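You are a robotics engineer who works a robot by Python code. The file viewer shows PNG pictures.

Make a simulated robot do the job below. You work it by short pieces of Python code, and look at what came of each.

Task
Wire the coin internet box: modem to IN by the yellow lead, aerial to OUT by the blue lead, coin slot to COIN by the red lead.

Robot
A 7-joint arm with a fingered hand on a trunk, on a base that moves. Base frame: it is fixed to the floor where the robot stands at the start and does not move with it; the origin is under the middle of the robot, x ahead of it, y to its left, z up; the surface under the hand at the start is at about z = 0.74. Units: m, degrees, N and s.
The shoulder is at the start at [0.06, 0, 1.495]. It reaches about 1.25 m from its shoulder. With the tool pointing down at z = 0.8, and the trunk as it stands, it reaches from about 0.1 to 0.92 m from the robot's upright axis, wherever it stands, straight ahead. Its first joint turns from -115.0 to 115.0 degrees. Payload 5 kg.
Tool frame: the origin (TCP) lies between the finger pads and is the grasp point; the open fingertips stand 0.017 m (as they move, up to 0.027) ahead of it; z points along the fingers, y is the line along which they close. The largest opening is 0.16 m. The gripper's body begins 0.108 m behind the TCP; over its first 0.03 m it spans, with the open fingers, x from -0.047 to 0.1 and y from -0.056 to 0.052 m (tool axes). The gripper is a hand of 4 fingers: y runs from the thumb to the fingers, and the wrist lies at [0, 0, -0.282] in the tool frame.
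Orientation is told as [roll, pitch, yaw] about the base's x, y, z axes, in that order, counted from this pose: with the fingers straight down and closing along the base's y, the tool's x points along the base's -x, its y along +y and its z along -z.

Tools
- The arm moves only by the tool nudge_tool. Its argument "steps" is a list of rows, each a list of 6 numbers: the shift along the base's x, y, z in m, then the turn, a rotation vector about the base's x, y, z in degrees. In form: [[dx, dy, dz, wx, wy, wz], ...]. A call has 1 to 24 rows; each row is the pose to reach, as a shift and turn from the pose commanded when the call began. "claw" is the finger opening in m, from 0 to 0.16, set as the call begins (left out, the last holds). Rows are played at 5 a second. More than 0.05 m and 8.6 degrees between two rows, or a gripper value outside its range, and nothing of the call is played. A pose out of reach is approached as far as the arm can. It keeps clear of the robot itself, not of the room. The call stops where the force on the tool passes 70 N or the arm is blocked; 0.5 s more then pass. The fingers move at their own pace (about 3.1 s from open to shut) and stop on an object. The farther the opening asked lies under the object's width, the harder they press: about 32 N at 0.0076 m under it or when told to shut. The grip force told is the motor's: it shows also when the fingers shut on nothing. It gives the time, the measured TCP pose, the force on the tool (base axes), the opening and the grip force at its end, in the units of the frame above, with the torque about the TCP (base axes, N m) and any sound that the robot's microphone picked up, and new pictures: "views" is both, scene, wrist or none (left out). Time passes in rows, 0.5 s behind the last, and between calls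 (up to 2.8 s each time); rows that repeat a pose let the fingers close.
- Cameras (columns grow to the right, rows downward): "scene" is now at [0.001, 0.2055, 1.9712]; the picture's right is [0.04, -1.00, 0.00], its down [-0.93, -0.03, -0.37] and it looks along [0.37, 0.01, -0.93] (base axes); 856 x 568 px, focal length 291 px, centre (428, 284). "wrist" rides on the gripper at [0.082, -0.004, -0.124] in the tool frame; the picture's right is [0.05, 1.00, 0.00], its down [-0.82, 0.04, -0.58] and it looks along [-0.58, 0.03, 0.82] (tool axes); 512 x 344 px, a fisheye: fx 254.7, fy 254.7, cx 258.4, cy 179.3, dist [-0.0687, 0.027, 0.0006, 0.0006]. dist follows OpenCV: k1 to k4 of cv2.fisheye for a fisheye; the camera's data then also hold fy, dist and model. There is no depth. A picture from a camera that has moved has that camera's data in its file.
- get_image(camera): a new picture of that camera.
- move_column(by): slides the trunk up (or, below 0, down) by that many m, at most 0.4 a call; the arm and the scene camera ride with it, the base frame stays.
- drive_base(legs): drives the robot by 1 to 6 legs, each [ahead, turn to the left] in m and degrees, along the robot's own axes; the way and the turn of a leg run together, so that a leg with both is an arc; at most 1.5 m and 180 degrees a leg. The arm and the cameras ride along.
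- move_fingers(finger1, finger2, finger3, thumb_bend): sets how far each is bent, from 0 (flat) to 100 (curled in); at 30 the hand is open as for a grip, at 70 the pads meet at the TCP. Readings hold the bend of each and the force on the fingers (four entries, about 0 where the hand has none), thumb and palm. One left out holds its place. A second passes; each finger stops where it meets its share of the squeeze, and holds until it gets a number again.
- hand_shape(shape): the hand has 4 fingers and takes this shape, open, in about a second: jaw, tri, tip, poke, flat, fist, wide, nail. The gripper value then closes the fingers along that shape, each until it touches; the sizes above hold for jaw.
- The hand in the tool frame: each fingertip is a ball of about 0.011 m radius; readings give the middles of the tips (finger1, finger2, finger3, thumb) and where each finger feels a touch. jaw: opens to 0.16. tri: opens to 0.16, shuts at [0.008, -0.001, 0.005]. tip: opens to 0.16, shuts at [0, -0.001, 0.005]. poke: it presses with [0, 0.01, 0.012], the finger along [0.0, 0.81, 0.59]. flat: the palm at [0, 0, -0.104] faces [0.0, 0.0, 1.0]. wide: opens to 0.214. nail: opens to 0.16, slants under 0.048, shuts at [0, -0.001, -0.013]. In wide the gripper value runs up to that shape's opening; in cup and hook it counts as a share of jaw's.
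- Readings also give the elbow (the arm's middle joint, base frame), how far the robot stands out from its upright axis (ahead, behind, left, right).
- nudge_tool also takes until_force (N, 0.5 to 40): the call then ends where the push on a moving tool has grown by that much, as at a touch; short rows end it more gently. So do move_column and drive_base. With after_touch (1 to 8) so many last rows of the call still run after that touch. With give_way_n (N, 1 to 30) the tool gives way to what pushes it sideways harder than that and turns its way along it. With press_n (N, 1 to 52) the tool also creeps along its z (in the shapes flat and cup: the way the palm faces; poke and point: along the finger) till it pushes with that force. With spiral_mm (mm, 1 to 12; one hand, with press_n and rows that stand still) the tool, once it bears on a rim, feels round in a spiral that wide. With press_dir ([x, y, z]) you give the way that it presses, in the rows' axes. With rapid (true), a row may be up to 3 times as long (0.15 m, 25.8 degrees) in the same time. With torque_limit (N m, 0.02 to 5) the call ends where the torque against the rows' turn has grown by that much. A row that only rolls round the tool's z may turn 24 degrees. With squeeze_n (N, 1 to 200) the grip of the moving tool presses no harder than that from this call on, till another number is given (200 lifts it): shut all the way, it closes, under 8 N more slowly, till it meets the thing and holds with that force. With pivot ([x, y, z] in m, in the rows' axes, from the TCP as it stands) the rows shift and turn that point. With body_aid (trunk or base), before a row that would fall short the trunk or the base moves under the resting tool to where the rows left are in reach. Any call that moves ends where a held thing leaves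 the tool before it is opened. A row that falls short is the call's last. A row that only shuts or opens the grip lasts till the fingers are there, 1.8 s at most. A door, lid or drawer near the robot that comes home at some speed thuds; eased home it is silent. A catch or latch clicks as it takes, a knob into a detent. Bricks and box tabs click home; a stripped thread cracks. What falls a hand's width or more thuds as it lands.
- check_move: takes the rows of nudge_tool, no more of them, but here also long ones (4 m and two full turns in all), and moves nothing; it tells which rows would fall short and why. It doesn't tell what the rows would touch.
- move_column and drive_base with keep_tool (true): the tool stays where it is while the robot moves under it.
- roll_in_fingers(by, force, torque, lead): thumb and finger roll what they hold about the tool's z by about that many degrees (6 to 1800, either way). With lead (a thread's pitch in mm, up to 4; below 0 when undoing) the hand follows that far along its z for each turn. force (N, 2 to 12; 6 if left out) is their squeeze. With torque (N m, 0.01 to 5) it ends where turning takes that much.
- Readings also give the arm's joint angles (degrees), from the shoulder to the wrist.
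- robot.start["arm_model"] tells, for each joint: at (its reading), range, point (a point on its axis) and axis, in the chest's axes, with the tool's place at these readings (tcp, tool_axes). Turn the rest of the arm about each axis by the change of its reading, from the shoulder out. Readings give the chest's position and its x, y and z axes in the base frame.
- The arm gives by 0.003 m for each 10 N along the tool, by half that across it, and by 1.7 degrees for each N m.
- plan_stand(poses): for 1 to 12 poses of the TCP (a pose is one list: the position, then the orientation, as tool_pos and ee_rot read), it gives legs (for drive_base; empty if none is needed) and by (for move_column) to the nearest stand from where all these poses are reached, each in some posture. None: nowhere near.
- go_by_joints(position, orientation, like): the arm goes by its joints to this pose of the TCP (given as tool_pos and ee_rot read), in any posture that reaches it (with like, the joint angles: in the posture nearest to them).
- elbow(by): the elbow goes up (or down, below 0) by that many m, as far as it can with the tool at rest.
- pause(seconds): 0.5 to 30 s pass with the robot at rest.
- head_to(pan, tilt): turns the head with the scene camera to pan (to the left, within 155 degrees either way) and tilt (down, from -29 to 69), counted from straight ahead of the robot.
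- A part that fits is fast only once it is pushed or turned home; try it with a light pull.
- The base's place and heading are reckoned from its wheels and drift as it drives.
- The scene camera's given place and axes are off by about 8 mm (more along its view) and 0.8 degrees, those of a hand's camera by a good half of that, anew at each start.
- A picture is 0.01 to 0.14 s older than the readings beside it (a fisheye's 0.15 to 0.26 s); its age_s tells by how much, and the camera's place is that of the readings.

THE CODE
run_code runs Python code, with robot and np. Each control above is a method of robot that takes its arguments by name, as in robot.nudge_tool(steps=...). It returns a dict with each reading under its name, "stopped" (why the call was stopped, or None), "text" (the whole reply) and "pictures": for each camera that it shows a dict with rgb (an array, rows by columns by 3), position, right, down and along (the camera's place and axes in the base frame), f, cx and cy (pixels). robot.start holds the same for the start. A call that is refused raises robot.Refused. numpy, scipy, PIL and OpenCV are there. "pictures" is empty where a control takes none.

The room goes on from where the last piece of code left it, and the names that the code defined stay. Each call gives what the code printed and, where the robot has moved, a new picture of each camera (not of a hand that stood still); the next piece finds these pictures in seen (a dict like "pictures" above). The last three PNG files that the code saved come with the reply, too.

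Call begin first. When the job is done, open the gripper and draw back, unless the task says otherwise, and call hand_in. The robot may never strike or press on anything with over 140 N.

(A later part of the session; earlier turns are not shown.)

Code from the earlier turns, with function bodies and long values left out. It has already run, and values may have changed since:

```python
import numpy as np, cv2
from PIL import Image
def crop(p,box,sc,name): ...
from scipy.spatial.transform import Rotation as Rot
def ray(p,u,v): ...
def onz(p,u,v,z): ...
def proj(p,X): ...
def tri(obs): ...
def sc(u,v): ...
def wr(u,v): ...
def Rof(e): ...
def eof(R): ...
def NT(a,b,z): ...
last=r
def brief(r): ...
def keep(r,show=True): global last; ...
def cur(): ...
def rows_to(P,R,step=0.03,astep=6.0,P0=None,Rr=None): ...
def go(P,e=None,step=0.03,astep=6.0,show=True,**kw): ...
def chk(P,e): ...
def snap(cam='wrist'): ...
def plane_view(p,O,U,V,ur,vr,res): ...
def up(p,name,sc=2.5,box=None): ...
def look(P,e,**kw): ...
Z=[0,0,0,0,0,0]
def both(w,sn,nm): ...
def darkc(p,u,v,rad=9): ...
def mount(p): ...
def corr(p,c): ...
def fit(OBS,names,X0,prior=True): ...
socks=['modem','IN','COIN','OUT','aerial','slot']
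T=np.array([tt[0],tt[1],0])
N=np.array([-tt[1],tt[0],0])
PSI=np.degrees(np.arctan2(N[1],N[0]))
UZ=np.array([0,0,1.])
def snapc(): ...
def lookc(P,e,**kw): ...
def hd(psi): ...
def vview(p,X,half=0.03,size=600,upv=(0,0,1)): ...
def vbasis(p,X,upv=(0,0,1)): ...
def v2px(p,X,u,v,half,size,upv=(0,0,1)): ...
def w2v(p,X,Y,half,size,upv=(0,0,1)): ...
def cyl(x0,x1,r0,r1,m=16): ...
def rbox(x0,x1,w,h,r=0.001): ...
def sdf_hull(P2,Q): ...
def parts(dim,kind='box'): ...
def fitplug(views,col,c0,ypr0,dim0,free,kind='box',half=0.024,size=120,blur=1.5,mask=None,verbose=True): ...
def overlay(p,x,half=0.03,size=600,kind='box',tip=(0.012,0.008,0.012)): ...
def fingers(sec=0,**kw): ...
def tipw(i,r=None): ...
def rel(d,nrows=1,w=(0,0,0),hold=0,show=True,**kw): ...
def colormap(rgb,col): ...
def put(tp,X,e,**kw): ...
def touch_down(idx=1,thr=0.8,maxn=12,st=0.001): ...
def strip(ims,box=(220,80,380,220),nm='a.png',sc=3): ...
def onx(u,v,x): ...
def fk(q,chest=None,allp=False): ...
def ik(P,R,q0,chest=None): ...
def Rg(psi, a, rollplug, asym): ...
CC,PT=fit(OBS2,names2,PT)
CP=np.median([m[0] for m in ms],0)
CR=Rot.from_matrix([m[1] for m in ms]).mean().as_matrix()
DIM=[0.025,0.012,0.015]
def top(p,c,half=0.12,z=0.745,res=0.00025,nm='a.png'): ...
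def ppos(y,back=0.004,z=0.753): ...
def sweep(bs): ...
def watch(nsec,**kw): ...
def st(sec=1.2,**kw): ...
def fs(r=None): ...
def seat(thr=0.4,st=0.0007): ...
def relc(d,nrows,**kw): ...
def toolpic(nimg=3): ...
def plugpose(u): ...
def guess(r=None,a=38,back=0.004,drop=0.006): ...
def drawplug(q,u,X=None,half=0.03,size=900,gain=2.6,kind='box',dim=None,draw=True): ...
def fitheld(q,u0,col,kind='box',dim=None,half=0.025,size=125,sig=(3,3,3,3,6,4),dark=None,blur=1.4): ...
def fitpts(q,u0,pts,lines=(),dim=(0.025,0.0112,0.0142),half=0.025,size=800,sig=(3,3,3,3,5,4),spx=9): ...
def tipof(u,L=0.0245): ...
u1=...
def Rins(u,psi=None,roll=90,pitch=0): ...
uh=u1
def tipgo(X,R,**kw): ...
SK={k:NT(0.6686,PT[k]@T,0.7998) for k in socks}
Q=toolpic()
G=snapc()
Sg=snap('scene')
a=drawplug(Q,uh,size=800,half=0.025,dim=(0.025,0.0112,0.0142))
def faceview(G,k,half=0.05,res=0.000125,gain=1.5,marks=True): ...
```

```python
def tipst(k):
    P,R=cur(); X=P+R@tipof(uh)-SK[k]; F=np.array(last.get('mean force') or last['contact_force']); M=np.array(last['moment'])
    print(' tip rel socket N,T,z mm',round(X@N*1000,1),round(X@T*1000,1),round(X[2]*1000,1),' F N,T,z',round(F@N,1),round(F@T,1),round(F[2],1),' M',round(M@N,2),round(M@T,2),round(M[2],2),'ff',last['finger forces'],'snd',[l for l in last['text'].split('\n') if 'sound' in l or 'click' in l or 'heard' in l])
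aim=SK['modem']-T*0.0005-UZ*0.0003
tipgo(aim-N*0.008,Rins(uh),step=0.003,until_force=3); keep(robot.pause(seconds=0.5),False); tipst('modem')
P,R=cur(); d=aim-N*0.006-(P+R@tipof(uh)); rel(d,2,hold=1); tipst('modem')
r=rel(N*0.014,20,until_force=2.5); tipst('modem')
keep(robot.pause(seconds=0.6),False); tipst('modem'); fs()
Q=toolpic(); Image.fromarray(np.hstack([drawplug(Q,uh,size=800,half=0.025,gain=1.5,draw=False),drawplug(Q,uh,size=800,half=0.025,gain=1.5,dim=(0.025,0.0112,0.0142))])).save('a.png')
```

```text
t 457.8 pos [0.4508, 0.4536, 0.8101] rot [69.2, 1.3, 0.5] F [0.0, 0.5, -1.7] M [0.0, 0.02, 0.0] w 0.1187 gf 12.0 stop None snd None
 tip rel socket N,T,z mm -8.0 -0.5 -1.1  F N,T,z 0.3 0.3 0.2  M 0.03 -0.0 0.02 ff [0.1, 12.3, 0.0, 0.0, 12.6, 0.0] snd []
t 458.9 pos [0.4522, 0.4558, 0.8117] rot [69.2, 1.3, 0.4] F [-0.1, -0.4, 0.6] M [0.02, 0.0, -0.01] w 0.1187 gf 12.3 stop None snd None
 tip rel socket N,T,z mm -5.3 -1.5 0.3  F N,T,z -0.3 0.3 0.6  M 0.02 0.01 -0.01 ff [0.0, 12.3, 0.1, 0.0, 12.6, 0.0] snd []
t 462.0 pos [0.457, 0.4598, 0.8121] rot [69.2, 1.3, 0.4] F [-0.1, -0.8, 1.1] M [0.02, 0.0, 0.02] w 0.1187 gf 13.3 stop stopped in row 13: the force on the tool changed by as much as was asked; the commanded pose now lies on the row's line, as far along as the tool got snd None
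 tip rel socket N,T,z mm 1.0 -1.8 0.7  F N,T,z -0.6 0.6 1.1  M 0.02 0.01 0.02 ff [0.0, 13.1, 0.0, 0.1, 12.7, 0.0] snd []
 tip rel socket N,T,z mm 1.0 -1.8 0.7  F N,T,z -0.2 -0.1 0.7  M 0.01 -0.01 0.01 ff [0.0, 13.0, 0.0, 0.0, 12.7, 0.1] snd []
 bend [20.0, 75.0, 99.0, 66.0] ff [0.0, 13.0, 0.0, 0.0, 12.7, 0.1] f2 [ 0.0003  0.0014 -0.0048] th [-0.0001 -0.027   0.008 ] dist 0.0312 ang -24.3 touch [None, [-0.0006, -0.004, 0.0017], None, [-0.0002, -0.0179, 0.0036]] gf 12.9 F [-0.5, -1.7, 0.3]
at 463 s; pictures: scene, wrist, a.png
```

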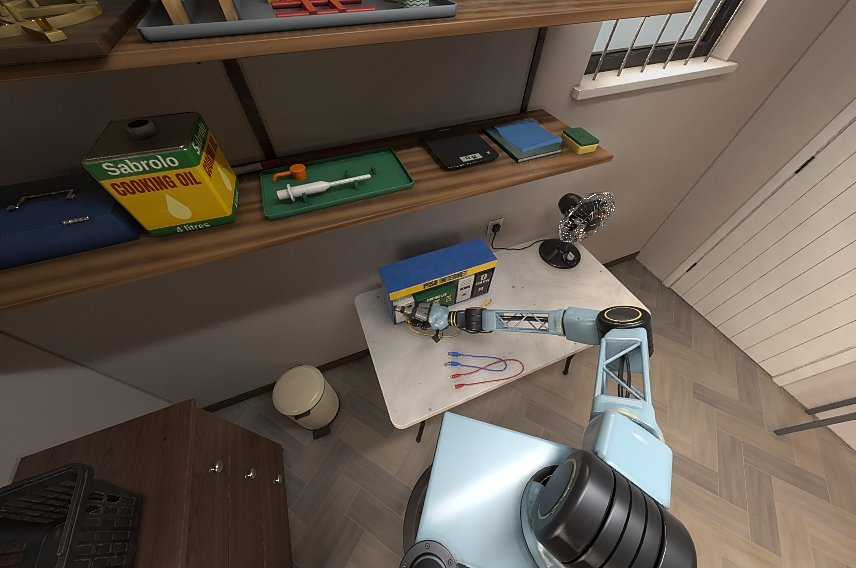

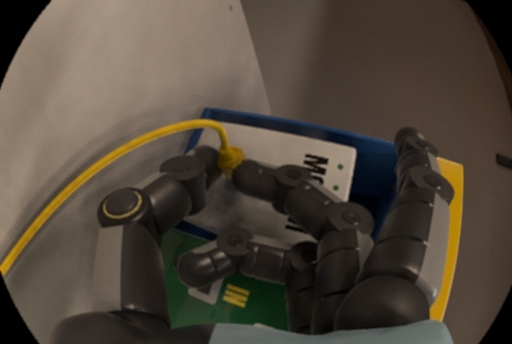

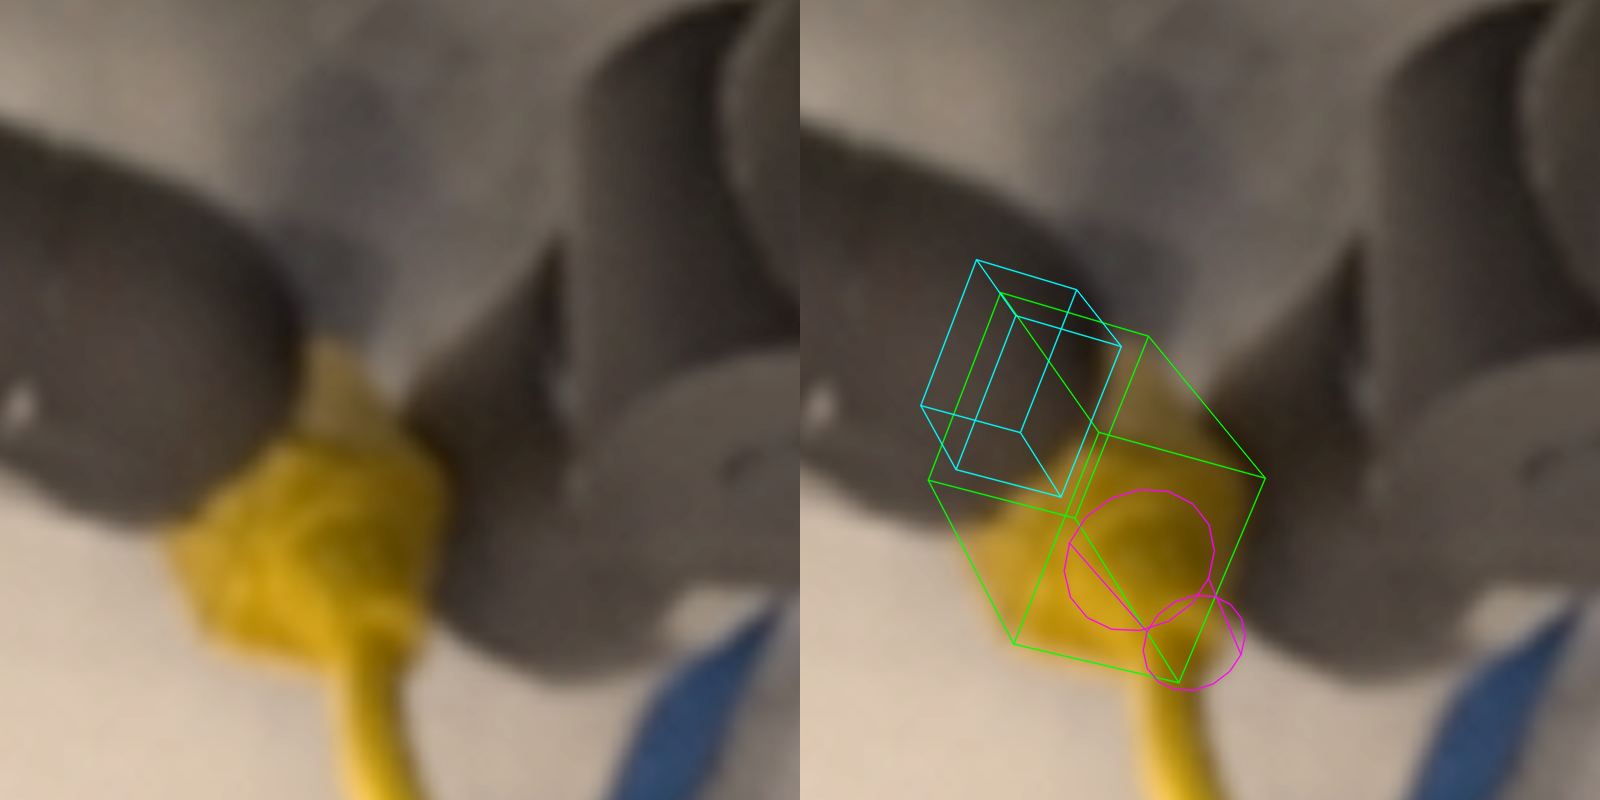

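```python
def push(k,d,nr=2,hold=4):
    r=rel(d,nr,hold=hold,show=False); tipst(k)
    if r['stopped']: print('   ',r['stopped'])
    return np.array(r.get('mean force') or r['contact_force'])
for i in range(5):
    F=push('modem',N*0.0012)
    if np.linalg.norm(F)>6: break
fs()
```

```text
tip rel socket N,T,z mm 2.0 -1.9 2.0  F N,T,z -2.2 -0.1 1.0  M -0.01 -0.02 0.01 ff [0.0, 13.2, 0.0, 0.0, 12.7, 0.0] snd []
 tip rel socket N,T,z mm 2.6 -0.8 1.4  F N,T,z -3.9 0.8 0.7  M 0.01 -0.0 0.04 ff [0.0, 13.7, 0.1, 0.0, 13.2, 0.1] snd []
 tip rel socket N,T,z mm 5.3 -0.4 0.6  F N,T,z -3.0 0.2 0.6  M -0.01 -0.03 0.04 ff [0.0, 13.4, 0.0, 0.1, 12.9, 0.0] snd []
 tip rel socket N,T,z mm 6.0 -0.4 0.6  F N,T,z -3.8 0.7 1.0  M 0.01 -0.01 0.01 ff [0.1, 13.9, 0.0, 0.0, 13.3, 0.0] snd []
 tip rel socket N,T,z mm 6.6 -0.5 1.2  F N,T,z -4.6 0.7 1.5  M -0.02 -0.01 0.05 ff [0.0, 13.9, 0.1, 0.0, 13.1, 0.1] snd []
 bend [20.0, 75.0, 99.0, 66.0] ff [0.0, 13.9, 0.1, 0.0, 13.1, 0.1] f2 [ 0.0003  0.0014 -0.0048] th [-0.0001 -0.027   0.008 ] dist 0.0312 ang -24.3 touch [None, [-0.0004, -0.0038, 0.0027], None, [0.0002, -0.0177, 0.0041]] gf 12.9 F [-3.4, -3.9, 1.2]
at 469 s; pictures: scene, wrist
```

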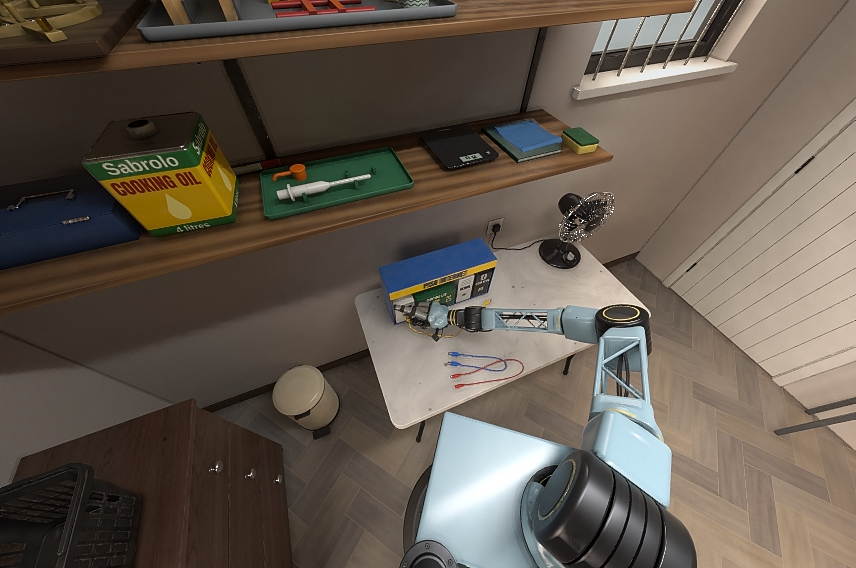

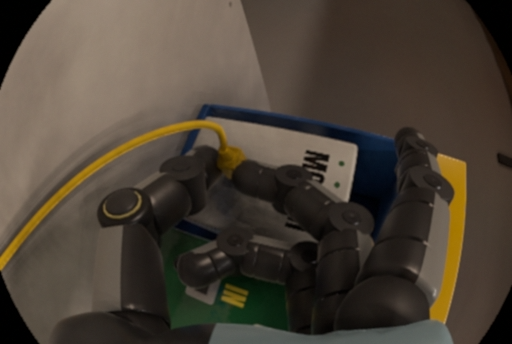

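```python
for i in range(8):
    F=push('modem',N*0.0012+UZ*(0.0002 if i<3 else 0))
    if np.linalg.norm(F)>11 or last['finger forces'][2]>2: break
fs(); print(last['text'])
Q=toolpic(); Image.fromarray(np.hstack([drawplug(Q,uh,size=800,half=0.025,gain=1.5,draw=False),drawplug(Q,uh,size=800,half=0.025,gain=1.5,dim=(0.025,0.0112,0.0142))])).save('a.png')
```

```text
tip rel socket N,T,z mm 7.2 1.0 0.4  F N,T,z -6.4 0.9 1.0  M 0.01 -0.0 0.03 ff [0.1, 14.1, 0.0, 0.1, 13.1, 0.0] snd []
 tip rel socket N,T,z mm 7.7 0.8 0.4  F N,T,z -8.1 1.3 1.0  M -0.02 -0.02 0.01 ff [0.0, 14.6, 0.0, 0.0, 13.7, 0.1] snd []
 tip rel socket N,T,z mm 8.1 -0.7 0.7  F N,T,z -9.4 1.5 1.4  M -0.04 -0.05 0.0 ff [0.0, 15.0, 0.0, 0.0, 14.2, 0.0] snd []
 tip rel socket N,T,z mm 8.7 -0.5 0.8  F N,T,z -10.3 1.4 1.2  M -0.01 -0.11 0.01 ff [0.0, 15.3, 0.1, 0.0, 14.5, 0.1] snd []
 tip rel socket N,T,z mm 10.3 -0.0 -0.2  F N,T,z -10.7 1.7 0.9  M -0.05 -0.11 0.02 ff [0.1, 15.3, 0.1, 0.0, 15.0, 0.1] snd []
 tip rel socket N,T,z mm 10.2 -0.7 0.9  F N,T,z -12.5 1.4 0.4  M -0.02 -0.07 -0.04 ff [0.1, 15.5, 0.8, 0.1, 15.1, 0.1] snd []
 bend [20.0, 76.0, 99.0, 66.0] ff [0.1, 15.5, 0.8, 0.1, 15.1, 0.1] f2 [ 0.0002  0.0004 -0.0063] th [-0.0001 -0.027   0.008 ] dist 0.0309 ang -27.6 touch [None, [-0.0001, -0.0052, 0.0037], [-0.041, 0.0379, -0.0423], [0.0003, -0.0183, 0.0027]] gf 15.6 F [-8.7, -8.3, 0.6]
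t: 476.9
tool_pos: [0.465, 0.4646, 0.8124]
ee_rot: [69.1, 1.5, 0.5]
contact_force: [-8.7, -8.3, 0.6]
mean force: [-9.09, -8.72, 0.36]
moment: [-0.06, 0.04, -0.04]
grip_width: 0.1187
gripper_force: 15.6
shape: fingers
bend: [20.0, 76.0, 99.0, 66.0]
finger forces: [0.1, 15.5, 0.8, 0.1, 15.1, 0.1]
fingertips: [[0.03, 0.1033, 0.0004], [0.0002, 0.0004, -0.0063], [-0.0303, -0.0247, -0.0503], [-0.0001, -0.027, 0.008]]
touch: [-, [-0.0001, -0.0052, 0.0037], [-0.041, 0.0379, -0.0423], [0.0003, -0.0183, 0.0027]]
joint angles: [24.2, 107.2, 54.3, 91.5, 25.2, 16.2, -140.9]
elbow: [0.3606, -0.1584, 1.1773]
joints allow a turn about the tool's z of: [340.0, -10.0]
trunk travel left (down, up): [-0.706, 0.284]
robot x, y, heading: [-0.1352, 0.0021, -0.2]
stands out: [0.676, 0.31, 0.512, 0.35]
chest position: [-0.1418, -0.0006, 1.3513]
chest axes: [[1.0, -0.0014, 0.0003], [0.0014, 1.0, 0.0004], [-0.0004, -0.0004, 1.0]]
head pan, tilt: [15.1, 52.0]
at 477 s; pictures: scene, wrist, a.png
```

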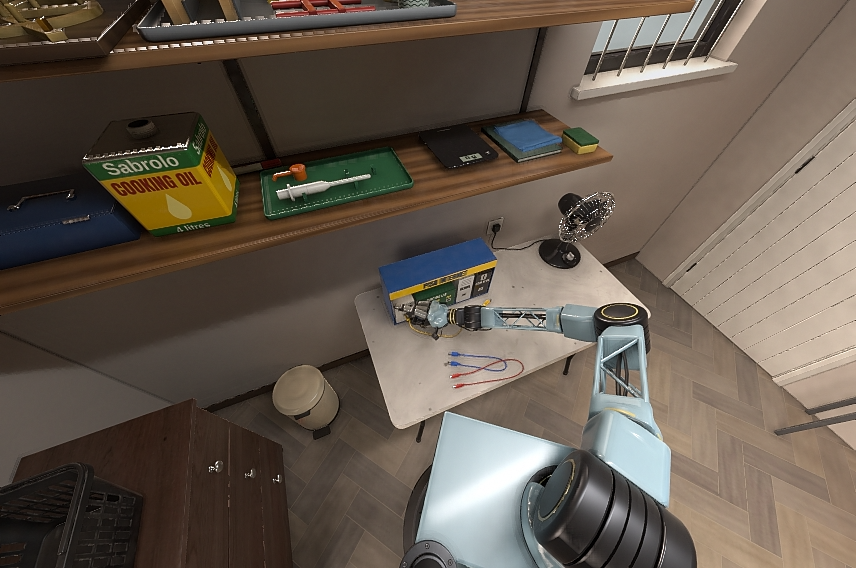

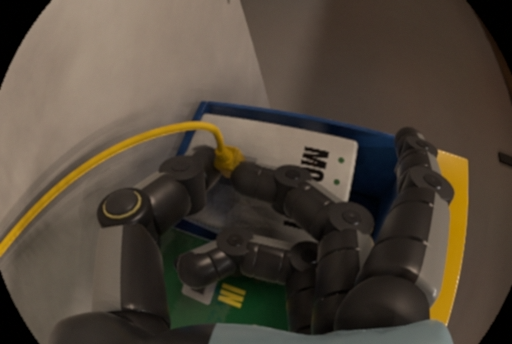

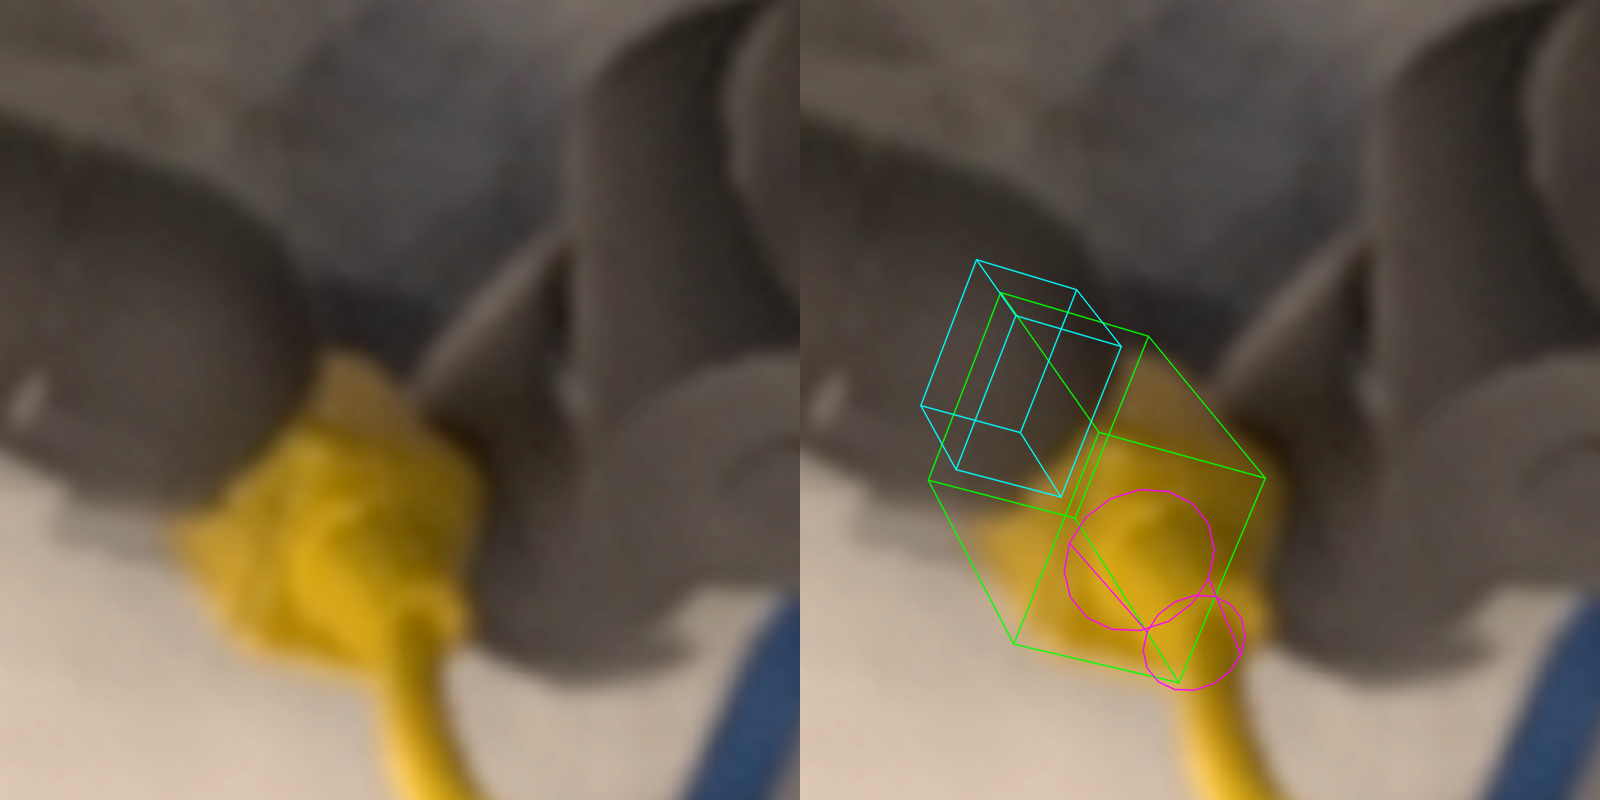

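```python
push('modem',-N*0.002); push('modem',-N*0.0015); fs()
print('up');push('modem',UZ*0.0015); push('modem',UZ*0.001)
print('down');push('modem',-UZ*0.0025); push('modem',-UZ*0.0025)
print('mid');push('modem',UZ*0.0025)
print('T+');push('modem',T*0.002); print('T-');push('modem',-T*0.004); print('mid'); push('modem',T*0.002); fs()
Q=toolpic(); Image.fromarray(np.hstack([drawplug(Q,uh,size=800,half=0.025,gain=1.5,draw=False),drawplug(Q,uh,size=800,half=0.025,gain=1.5,dim=(0.025,0.0112,0.0142))])).save('a.png')
```

```text
tip rel socket N,T,z mm 10.0 -0.6 0.8  F N,T,z -7.8 0.6 0.3  M 0.02 -0.03 -0.05 ff [0.0, 15.0, 0.6, 0.0, 14.7, 0.1] snd []
 tip rel socket N,T,z mm 9.8 -0.6 0.7  F N,T,z -3.6 1.5 0.7  M 0.04 0.0 0.01 ff [0.0, 14.5, 0.1, 0.0, 14.0, 0.1] snd []
 bend [20.0, 76.0, 99.0, 66.0] ff [0.0, 14.5, 0.1, 0.0, 14.0, 0.1] f2 [ 0.0002  0.0004 -0.0063] th [-0.0001 -0.027   0.008 ] dist 0.0309 ang -27.6 touch [None, [-0.0015, -0.0047, 0.0024], None, [-0.0002, -0.018, 0.004]] gf 14.5 F [-1.6, -2.9, 0.9]
up
 tip rel socket N,T,z mm 10.0 -0.6 0.9  F N,T,z -4.6 0.9 -1.6  M -0.0 -0.01 -0.01 ff [0.0, 13.0, 0.3, 0.0, 14.5, 0.1] snd []
 tip rel socket N,T,z mm 10.0 -0.6 1.2  F N,T,z -5.1 0.9 -3.6  M 0.04 -0.05 -0.03 ff [0.0, 11.4, 0.4, 0.0, 15.0, 0.0] snd []
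down
 tip rel socket N,T,z mm 10.0 -0.6 0.9  F N,T,z -5.0 0.9 0.7  M -0.01 -0.03 -0.05 ff [0.1, 14.4, 0.3, 0.0, 13.7, 0.1] snd []
 tip rel socket N,T,z mm 10.0 0.0 1.4  F N,T,z -4.9 1.7 5.4  M -0.0 0.05 -0.01 ff [0.0, 18.0, 0.0, 0.0, 12.7, 0.1] snd []
mid
 tip rel socket N,T,z mm 10.3 0.6 1.0  F N,T,z -4.2 0.7 -0.4  M 0.0 0.01 -0.03 ff [0.1, 13.4, 0.3, 0.0, 13.8, 0.0] snd []
T+
 tip rel socket N,T,z mm 10.1 0.9 0.9  F N,T,z -2.2 -1.7 0.2  M 0.01 0.02 -0.01 ff [0.0, 13.0, 0.2, 0.0, 12.6, 0.0] snd []
T-
 tip rel socket N,T,z mm 10.3 0.3 1.0  F N,T,z -3.8 2.9 1.2  M 0.03 0.02 -0.04 ff [0.0, 14.8, 0.1, 0.1, 13.7, 0.0] snd []
mid
 tip rel socket N,T,z mm 10.2 0.4 1.0  F N,T,z -4.9 1.4 0.7  M 0.03 -0.0 0.01 ff [0.1, 14.3, 0.3, 0.1, 13.6, 0.0] snd []
 bend [20.0, 76.0, 100.0, 66.0] ff [0.1, 14.3, 0.3, 0.1, 13.6, 0.0] f2 [-0.0002  0.003  -0.0056] th [-0.0001 -0.027   0.008 ] dist 0.0329 ang -24.4 touch [None, [-0.0014, -0.0036, 0.0029], None, [0.0005, -0.0185, 0.0029]] gf 13.7 F [-3.0, -3.1, 1.4]
at 490 s; pictures: scene, wrist, a.png
```

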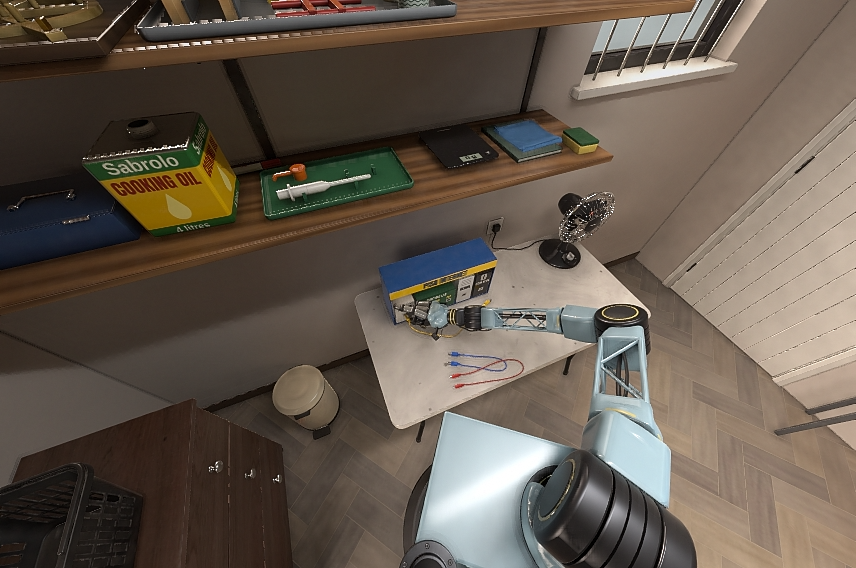

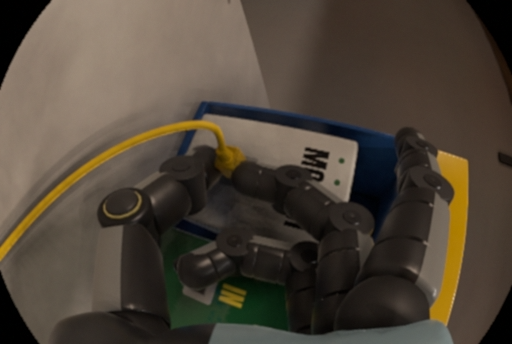

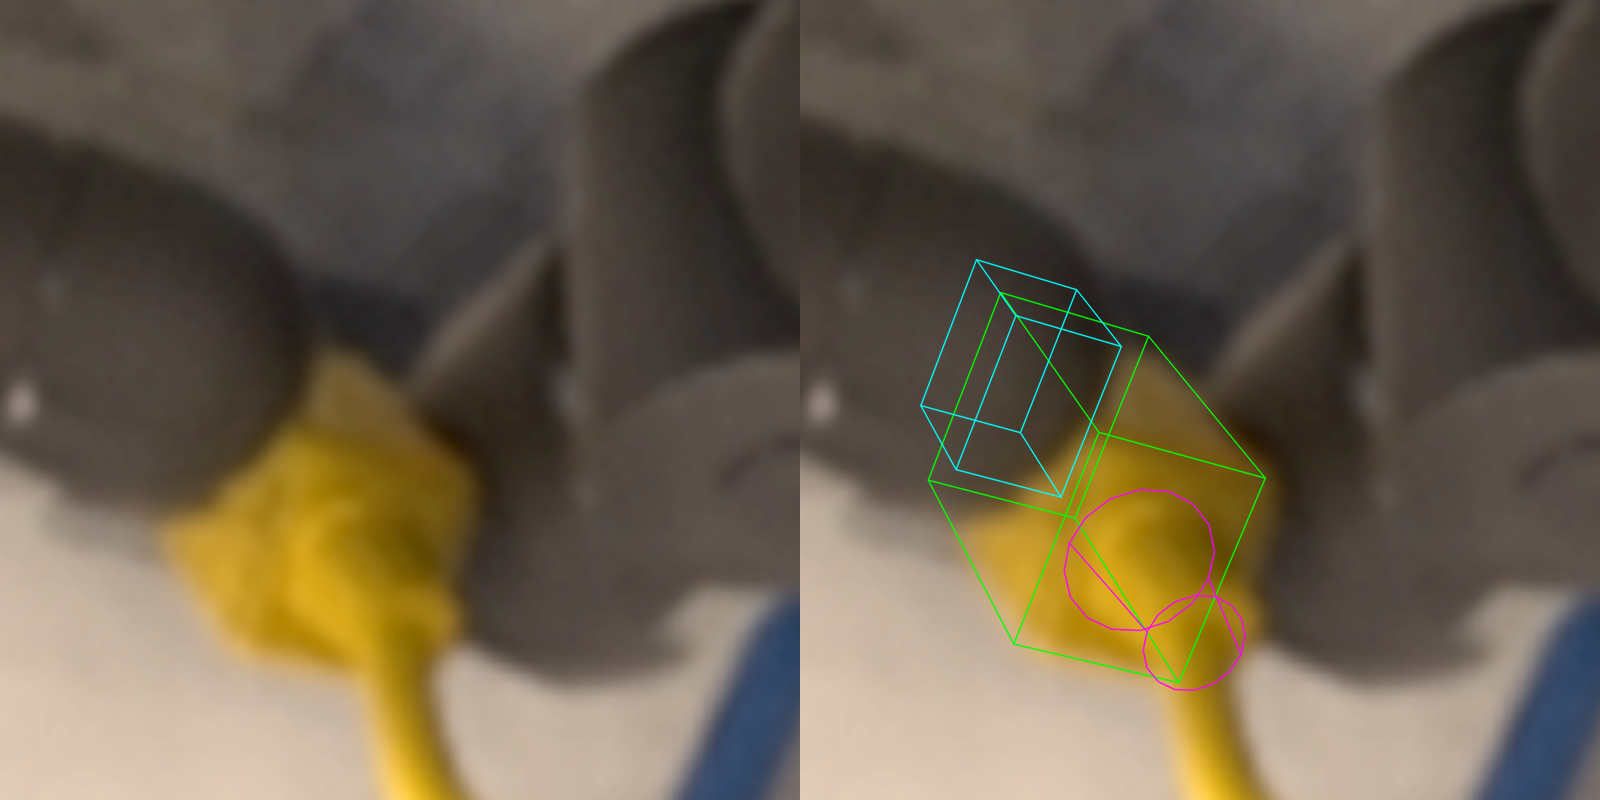

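```python
G=snapc()
def tool_of(G):
    M=np.stack([G['right'],G['down'],G['along']],1); R=M@CR.T; return G['position']-R@CP,R
def report(u,k,G):
    P,R=tool_of(G); c,Rp=plugpose(u); W=R@Rp; C=P+R@c; ax=W[:,0]
    tip=C+ax*0.0245; s=((SK[k]-C)@N)/(ax@N); X=C+ax*s-SK[k]
    e=Rot.from_matrix(W).as_euler('ZYX',degrees=True)
    print('depth',round((tip-SK[k])@N*1000,1),'axis at face T,z',round(X@T*1000,1),round(X[2]*1000,1),'yaw,pitch,roll',(e-[PSI,0,90]).round(1))
pts=[('fTR',(338,343)),('rTL',(297,422)),('rTR',(482,465)),('rBL',(226,657)),('boot',(405,625))]
ln=[('rBL','fBL',(160,535)),('rBL','rBR',(350,680)),('rTR','fTR',(420,400)),('rTR','rBR',(462,575))]
ax=plugpose(uh)[1][:,0]
for back in (0,3,6,9):
    uu=uh.copy(); uu[:3]-=ax*back
    u2=fitpts(Q,uu,pts,ln,dim=(0.025,0.0116,0.0146),sig=(0.7,3,0.7,4,6,6)); report(u2,'modem',G)
Image.fromarray(faceview(G,'modem',half=0.04,res=0.00008,gain=2)).save('a.png')
```

```text
held [  2.0332  -9.566    9.8728 -15.864   40.2485   3.6644] sd [0.4113 0.2478 0.5927 2.1458 1.0913 1.5301] res [ 2.2  0.1  1.   0.6  0.   0.1  0.9 -0.3  1.4  0.8  0.3  0.9  0.7 -2.9  0.9 -0.3 -0.   1.   0.5  0.4]
depth 9.8 axis at face T,z -1.4 -0.4 yaw,pitch,roll [ 3.1  0.6 -2.9]
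held [  3.4588  -9.4213   7.8071 -15.3912  40.8641   3.3163] sd [0.4094 0.2444 0.5911 2.1241 1.0715 1.5236] res [ 2.4  0.3  0.7  0.4  0.2 -0.1  0.7  0.   1.4  0.8  0.8  0.4  0.4 -2.5 -0.5 -0.  -0.6  1.2  0.6  0.3]
depth 7.5 axis at face T,z -1.0 0.2 yaw,pitch,roll [ 3.7  1.2 -3.2]
held [  4.8743  -9.2797   5.753  -14.9219  41.4714   2.961 ] sd [0.4074 0.2409 0.5895 2.1022 1.0524 1.517 ] res [ 2.7  0.4  0.5  0.1  0.4 -0.3  0.5  0.3  1.3  0.7  1.3 -0.1  0.1 -2.1 -1.9  0.2 -1.1  1.3  0.7  0.3]
depth 5.2 axis at face T,z -0.7 0.8 yaw,pitch,roll [ 4.3  1.9 -3.5]
held [  6.2797  -9.1416   3.7116 -14.4518  42.0725   2.5995] sd [0.4055 0.2372 0.5877 2.0801 1.0337 1.5105] res [ 2.9  0.5  0.2 -0.1  0.6 -0.5  0.3  0.7  1.3  0.7  1.7 -0.7 -0.1 -1.7 -3.3  0.5 -1.6  1.4  0.8  0.2]
depth 3.0 axis at face T,z -0.5 1.4 yaw,pitch,roll [ 4.9  2.7 -3.8]
at 490 s; pictures: a.png
```

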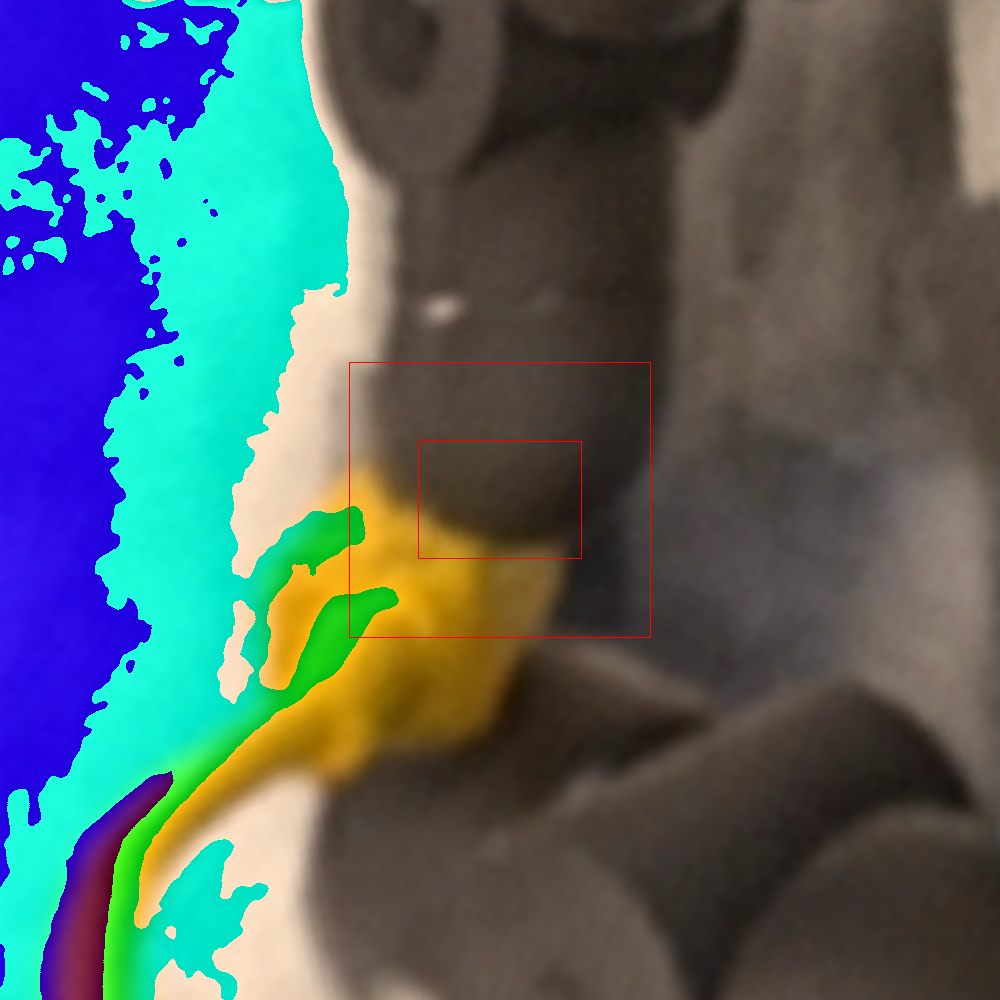

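```python
push('modem',-N*0.001)
for f,b in ((77,62),(73,58),(68,57)):
    keep(robot.move_fingers(finger2=f,thumb_bend=b),False); fs()
keep(robot.move_fingers(finger2=68,thumb_bend=57),False); fs()
rel(T*0.03-N*0.008,8,until_force=3); fs()
keep(robot.pause(seconds=0.5),False); Ga=snapc()
rel(T*0.04-N*0.01+UZ*0.012,8,until_force=3); keep(robot.pause(seconds=0.5),False); Gb=snapc()
Image.fromarray(np.hstack([np.clip(vview(g,SK['modem']-N*0.012,0.035,750)*1.6,0,255).astype(np.uint8) for g in (Ga,Gb)])).save('a.png')
```

```text
tip rel socket N,T,z mm 10.0 0.6 0.9  F N,T,z -1.6 0.4 0.4  M 0.01 0.05 -0.02 ff [0.0, 13.3, 0.0, 0.0, 13.1, 0.1] snd []
 bend [20.0, 76.0, 100.0, 62.0] ff [0.0, 9.0, 0.0, 0.0, 0.3, 0.1] f2 [-0.0001 -0.0033 -0.0033] th [ 0.0002 -0.0358  0.0074] dist 0.0342 ang -18.2 touch [None, [-0.0047, -0.0086, 0.0064], None, None] gf 4.9 F [-2.1, 0.0, 7.8]
 bend [20.0, 73.0, 100.0, 57.0] ff [0.0, 0.5, 0.2, 0.0, 0.0, 0.0] f2 [-0.0002  0.0038  0.0031] th [-0.0001 -0.0381  0.0043] dist 0.0419 ang -1.6 touch [None, [-0.0017, -0.0058, 0.0066], None, None] gf 0.7 F [-0.5, 0.4, 0.5]
 bend [20.0, 70.0, 100.0, 56.0] ff [0.0, 0.1, 0.2, 0.0, 0.0, 0.0] f2 [0.0006 0.0123 0.0047] th [ 0.0001 -0.04    0.004 ] dist 0.0523 ang 0.8 touch None gf 0.3 F [0.3, -0.8, -0.8]
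 bend [20.0, 68.0, 100.0, 56.0] ff [0.0, 0.1, 0.2, 0.0, 0.0, 0.1] f2 [0.0005 0.0154 0.0057] th [ 0.0001 -0.04    0.004 ] dist 0.0554 ang 1.8 touch None gf 0.3 F [-0.8, 0.5, -0.5]
t 497.8 pos [0.4783, 0.4367, 0.8123] rot [69.2, 1.3, 0.5] F [0.1, -0.2, -0.2] M [0.01, 0.01, 0.04] w 0.1317 gf 0.0 stop None snd None
 bend [20.0, 68.0, 100.0, 56.0] ff [0.0, 0.1, 0.1, 0.0, 0.1, 0.0] f2 [0.0005 0.0154 0.0057] th [ 0.0001 -0.04    0.004 ] dist 0.0554 ang 1.8 touch None gf 0.0 F [0.1, -0.2, -0.2]
t 500.4 pos [0.494, 0.3965, 0.8253] rot [69.2, 1.3, 0.4] F [0.3, -0.8, 0.6] M [0.0, 0.0, 0.01] w 0.1317 gf 0.1 stop None snd None
at 501 s; pictures: scene, wrist, a.png
```

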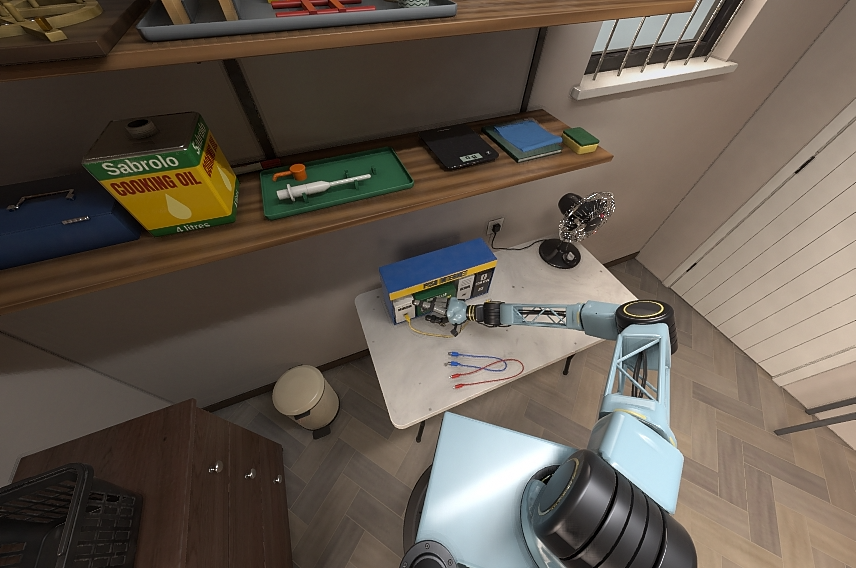

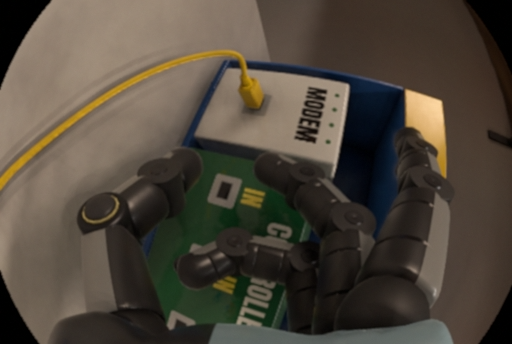

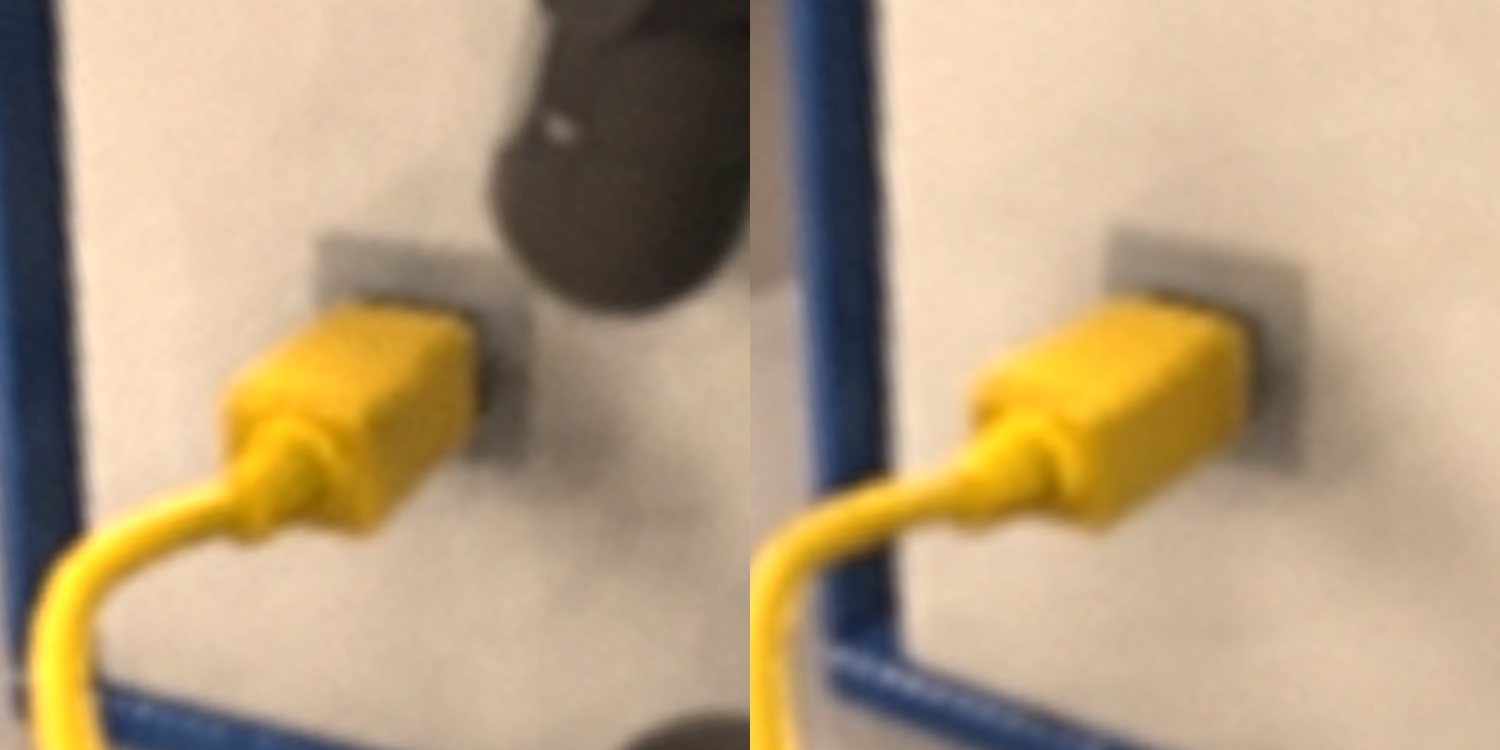

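```python
rel(T*0.06+UZ*0.01,6,until_force=3); keep(robot.pause(seconds=0.5),False); Gc=snapc()
P,R=cur(); R2=Rot.from_euler('z',12,degrees=True).as_matrix()@R
go(P+T*0.0-N*0.012+UZ*0.0,R2,step=0.005,astep=2,until_force=3); keep(robot.pause(seconds=0.5),False); Gd=snapc()
def gap(views,k,col,kind='box',dim=None,tip=(0.012,0.008,0.0117),nm='a.png',free=(0,1,2,3,4)):
    dim=dim or DIM
    x=fitplug(views,col,SK[k]-N*(dim[0]/2+0.002),[PSI,0,90],dim,list(free),kind=kind)
    c=x[:3]/1000; ax=Rot.from_euler('ZYX',x[3:6],degrees=True).as_matrix()[:,0]; f=c+ax*x[6]/2000-SK[k]
    print(k,'shoulder N,T,z mm',round(f@N*1000,1),round(f@T*1000,1),round(f[2]*1000,1),'yaw',round(x[3]-PSI,1))
    if nm: Image.fromarray(np.hstack([overlay(p,x,size=1600//max(3,len(views)),kind=kind,tip=tip) for p in views])).save(nm)
    return x
x=gap([Ga,Gb,Gc,Gd],'modem','yellow')
Image.fromarray(np.hstack([np.clip(vview(g,SK['modem']-N*0.012,0.03,750)*1.6,0,255).astype(np.uint8) for g in (Gc,Gd)])).save('b.png')
```

```text
t 503.8 pos [0.5311, 0.3511, 0.8354] rot [69.2, 1.3, 0.4] F [-0.4, 0.5, 0.5] M [-0.01, -0.02, 0.02] w 0.1317 gf 0.0 stop None snd None
t 506.1 pos [0.52, 0.3437, 0.8335] rot [69.0, 1.0, 12.5] F [-0.8, -0.2, 0.7] M [-0.05, -0.01, 0.03] w 0.1317 gf 0.0 stop None snd None
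fit c [462.4269 468.5735 798.1347] ypr [39.9706 -2.746  90.    ] dim [25. 12. 15.] rms 0.1376715819758812
modem shoulder N,T,z mm -3.8 0.0 -1.1 yaw 2.3
at 507 s; pictures: scene, wrist, a.png, b.png
```

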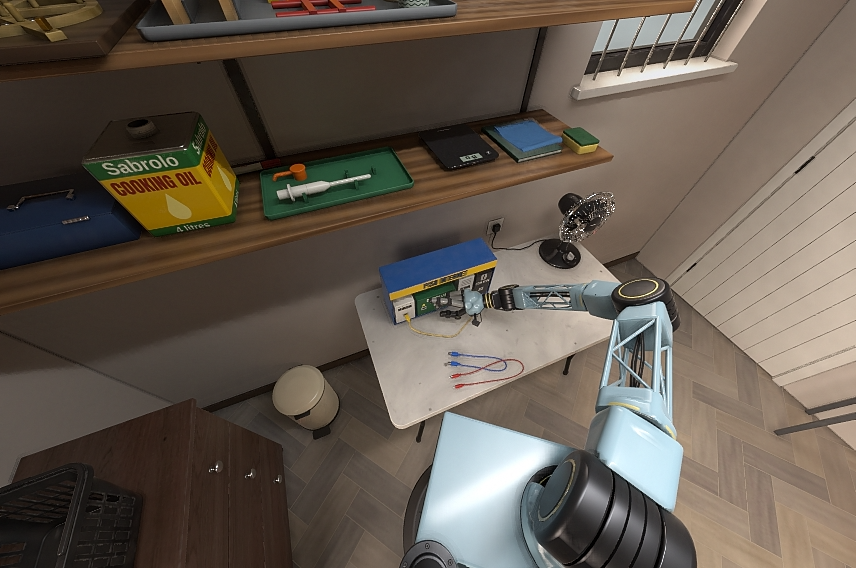

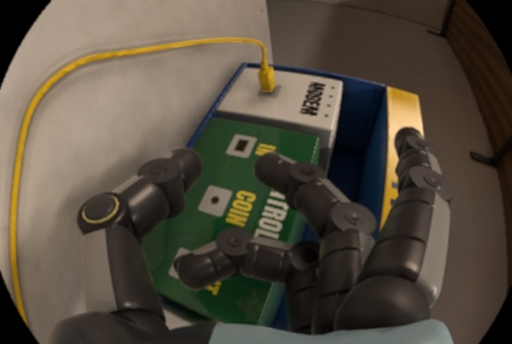

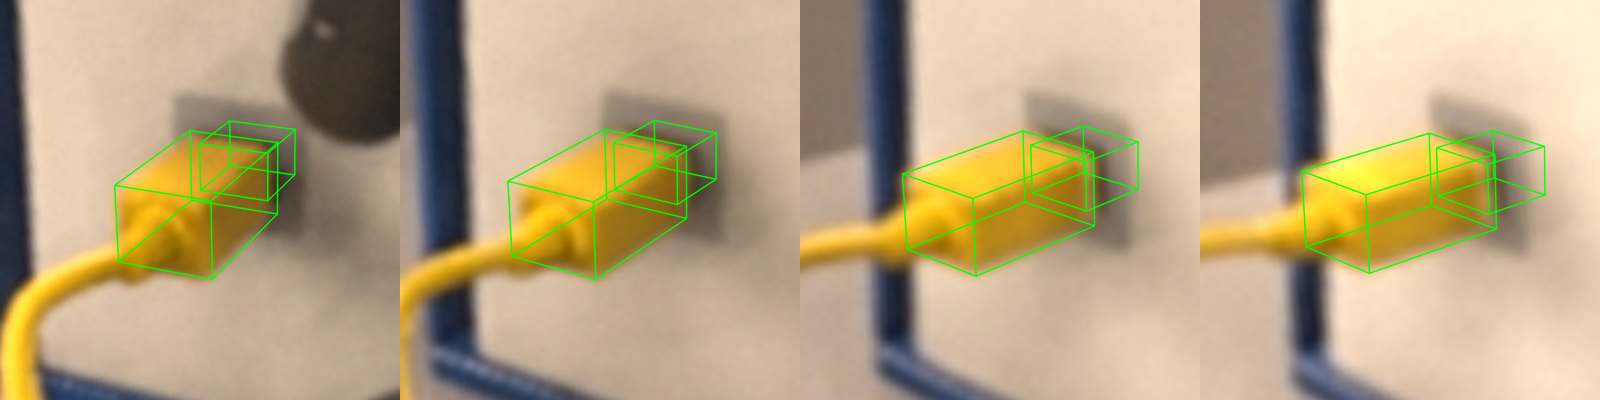

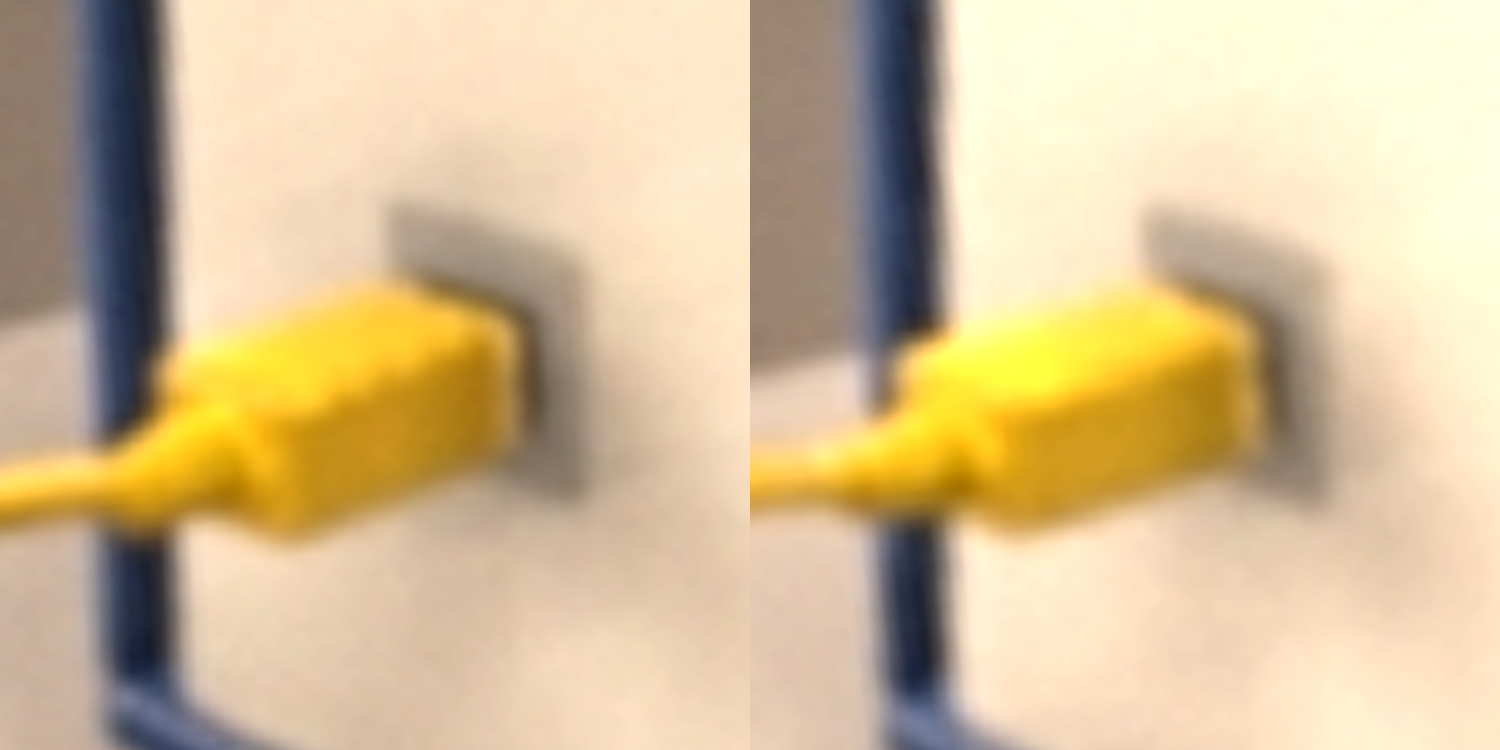

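```python
xm=x.copy()
P,R=cur(); go(P-N*0.05+UZ*0.06,R,step=0.012)
Rtop=Rg(PSI,47,0,0)
go(NT(0.57,0.0,0.88),Rtop,step=0.015,astep=5); print(last['joint angles'],last['elbow'])
keep(robot.hand_shape(shape='tip'),False); keep(robot.pause(seconds=3),False)
keep(robot.nudge_tool(steps=[Z]*3,claw=0.032,squeeze_n=200),False); keep(robot.pause(seconds=1),False); fs(); print(last['fingertips'])
TP=np.array([0,-0.001,0.005])
def rearpt(x,back=0.005):
    ax=Rot.from_euler('ZYX',x[3:6],degrees=True).as_matrix()[:,0]; return x[:3]/1000-ax*back
put(TP,rearpt(xm)+UZ*0.04-N*0.015,Rtop,step=0.012); keep(robot.pause(seconds=0.5),False); Ge=snapc()
x=gap([Ge,Ga,Gd],'modem','yellow'); print(last['joint angles'],last['elbow'])
```

```text
t 508.3 pos [0.4819, 0.3136, 0.8955] rot [68.8, 1.1, 12.5] F [-0.5, -0.4, 0.4] M [0.01, -0.01, 0.0] w 0.1318 gf 0.1 stop None snd None
t 512.1 pos [0.4506, 0.3464, 0.8794] rot [0.8, -47.3, 37.4] F [-0.8, 0.0, -0.9] M [0.02, -0.02, 0.01] w 0.1318 gf 0.0 stop None snd None
[11.9, 79.7, 41.3, 126.4, 5.0, -56.4, -147.1] [0.4089, -0.0761, 1.4098]
 bend [1.0, 62.0, 2.0, 62.0] ff [0.0, 0.1, 0.0, 0.0, 0.0, 0.0] f2 [-0.0009  0.0264  0.006 ] th [ 0.0002 -0.0291  0.004 ] dist 0.0555 ang 2.1 touch None gf 0.1 F [-0.3, -0.7, -0.3]
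[[0.03, 0.1247, -0.0149], [-0.0009, 0.0264, 0.006], [-0.0296, 0.1232, -0.0132], [0.0002, -0.0291, 0.004]]
t 523.0 pos [0.4445, 0.4567, 0.8409] rot [0.1, -47.0, 37.7] F [0.1, -0.3, -0.6] M [-0.04, -0.02, 0.02] w 0.032 gf 0.1 stop None snd None
fit c [461.6048 466.1004 799.1544] ypr [38.9515 -2.9791 90.    ] dim [25. 12. 15.] rms 0.18370190183561133
modem shoulder N,T,z mm -5.9 1.7 0.0 yaw 1.3
[-0.7, 86.3, 42.8, 115.2, 11.0, -58.6, -147.4] [0.4199, 0.0341, 1.3616]
at 523 s; pictures: scene, wrist, a.png
```

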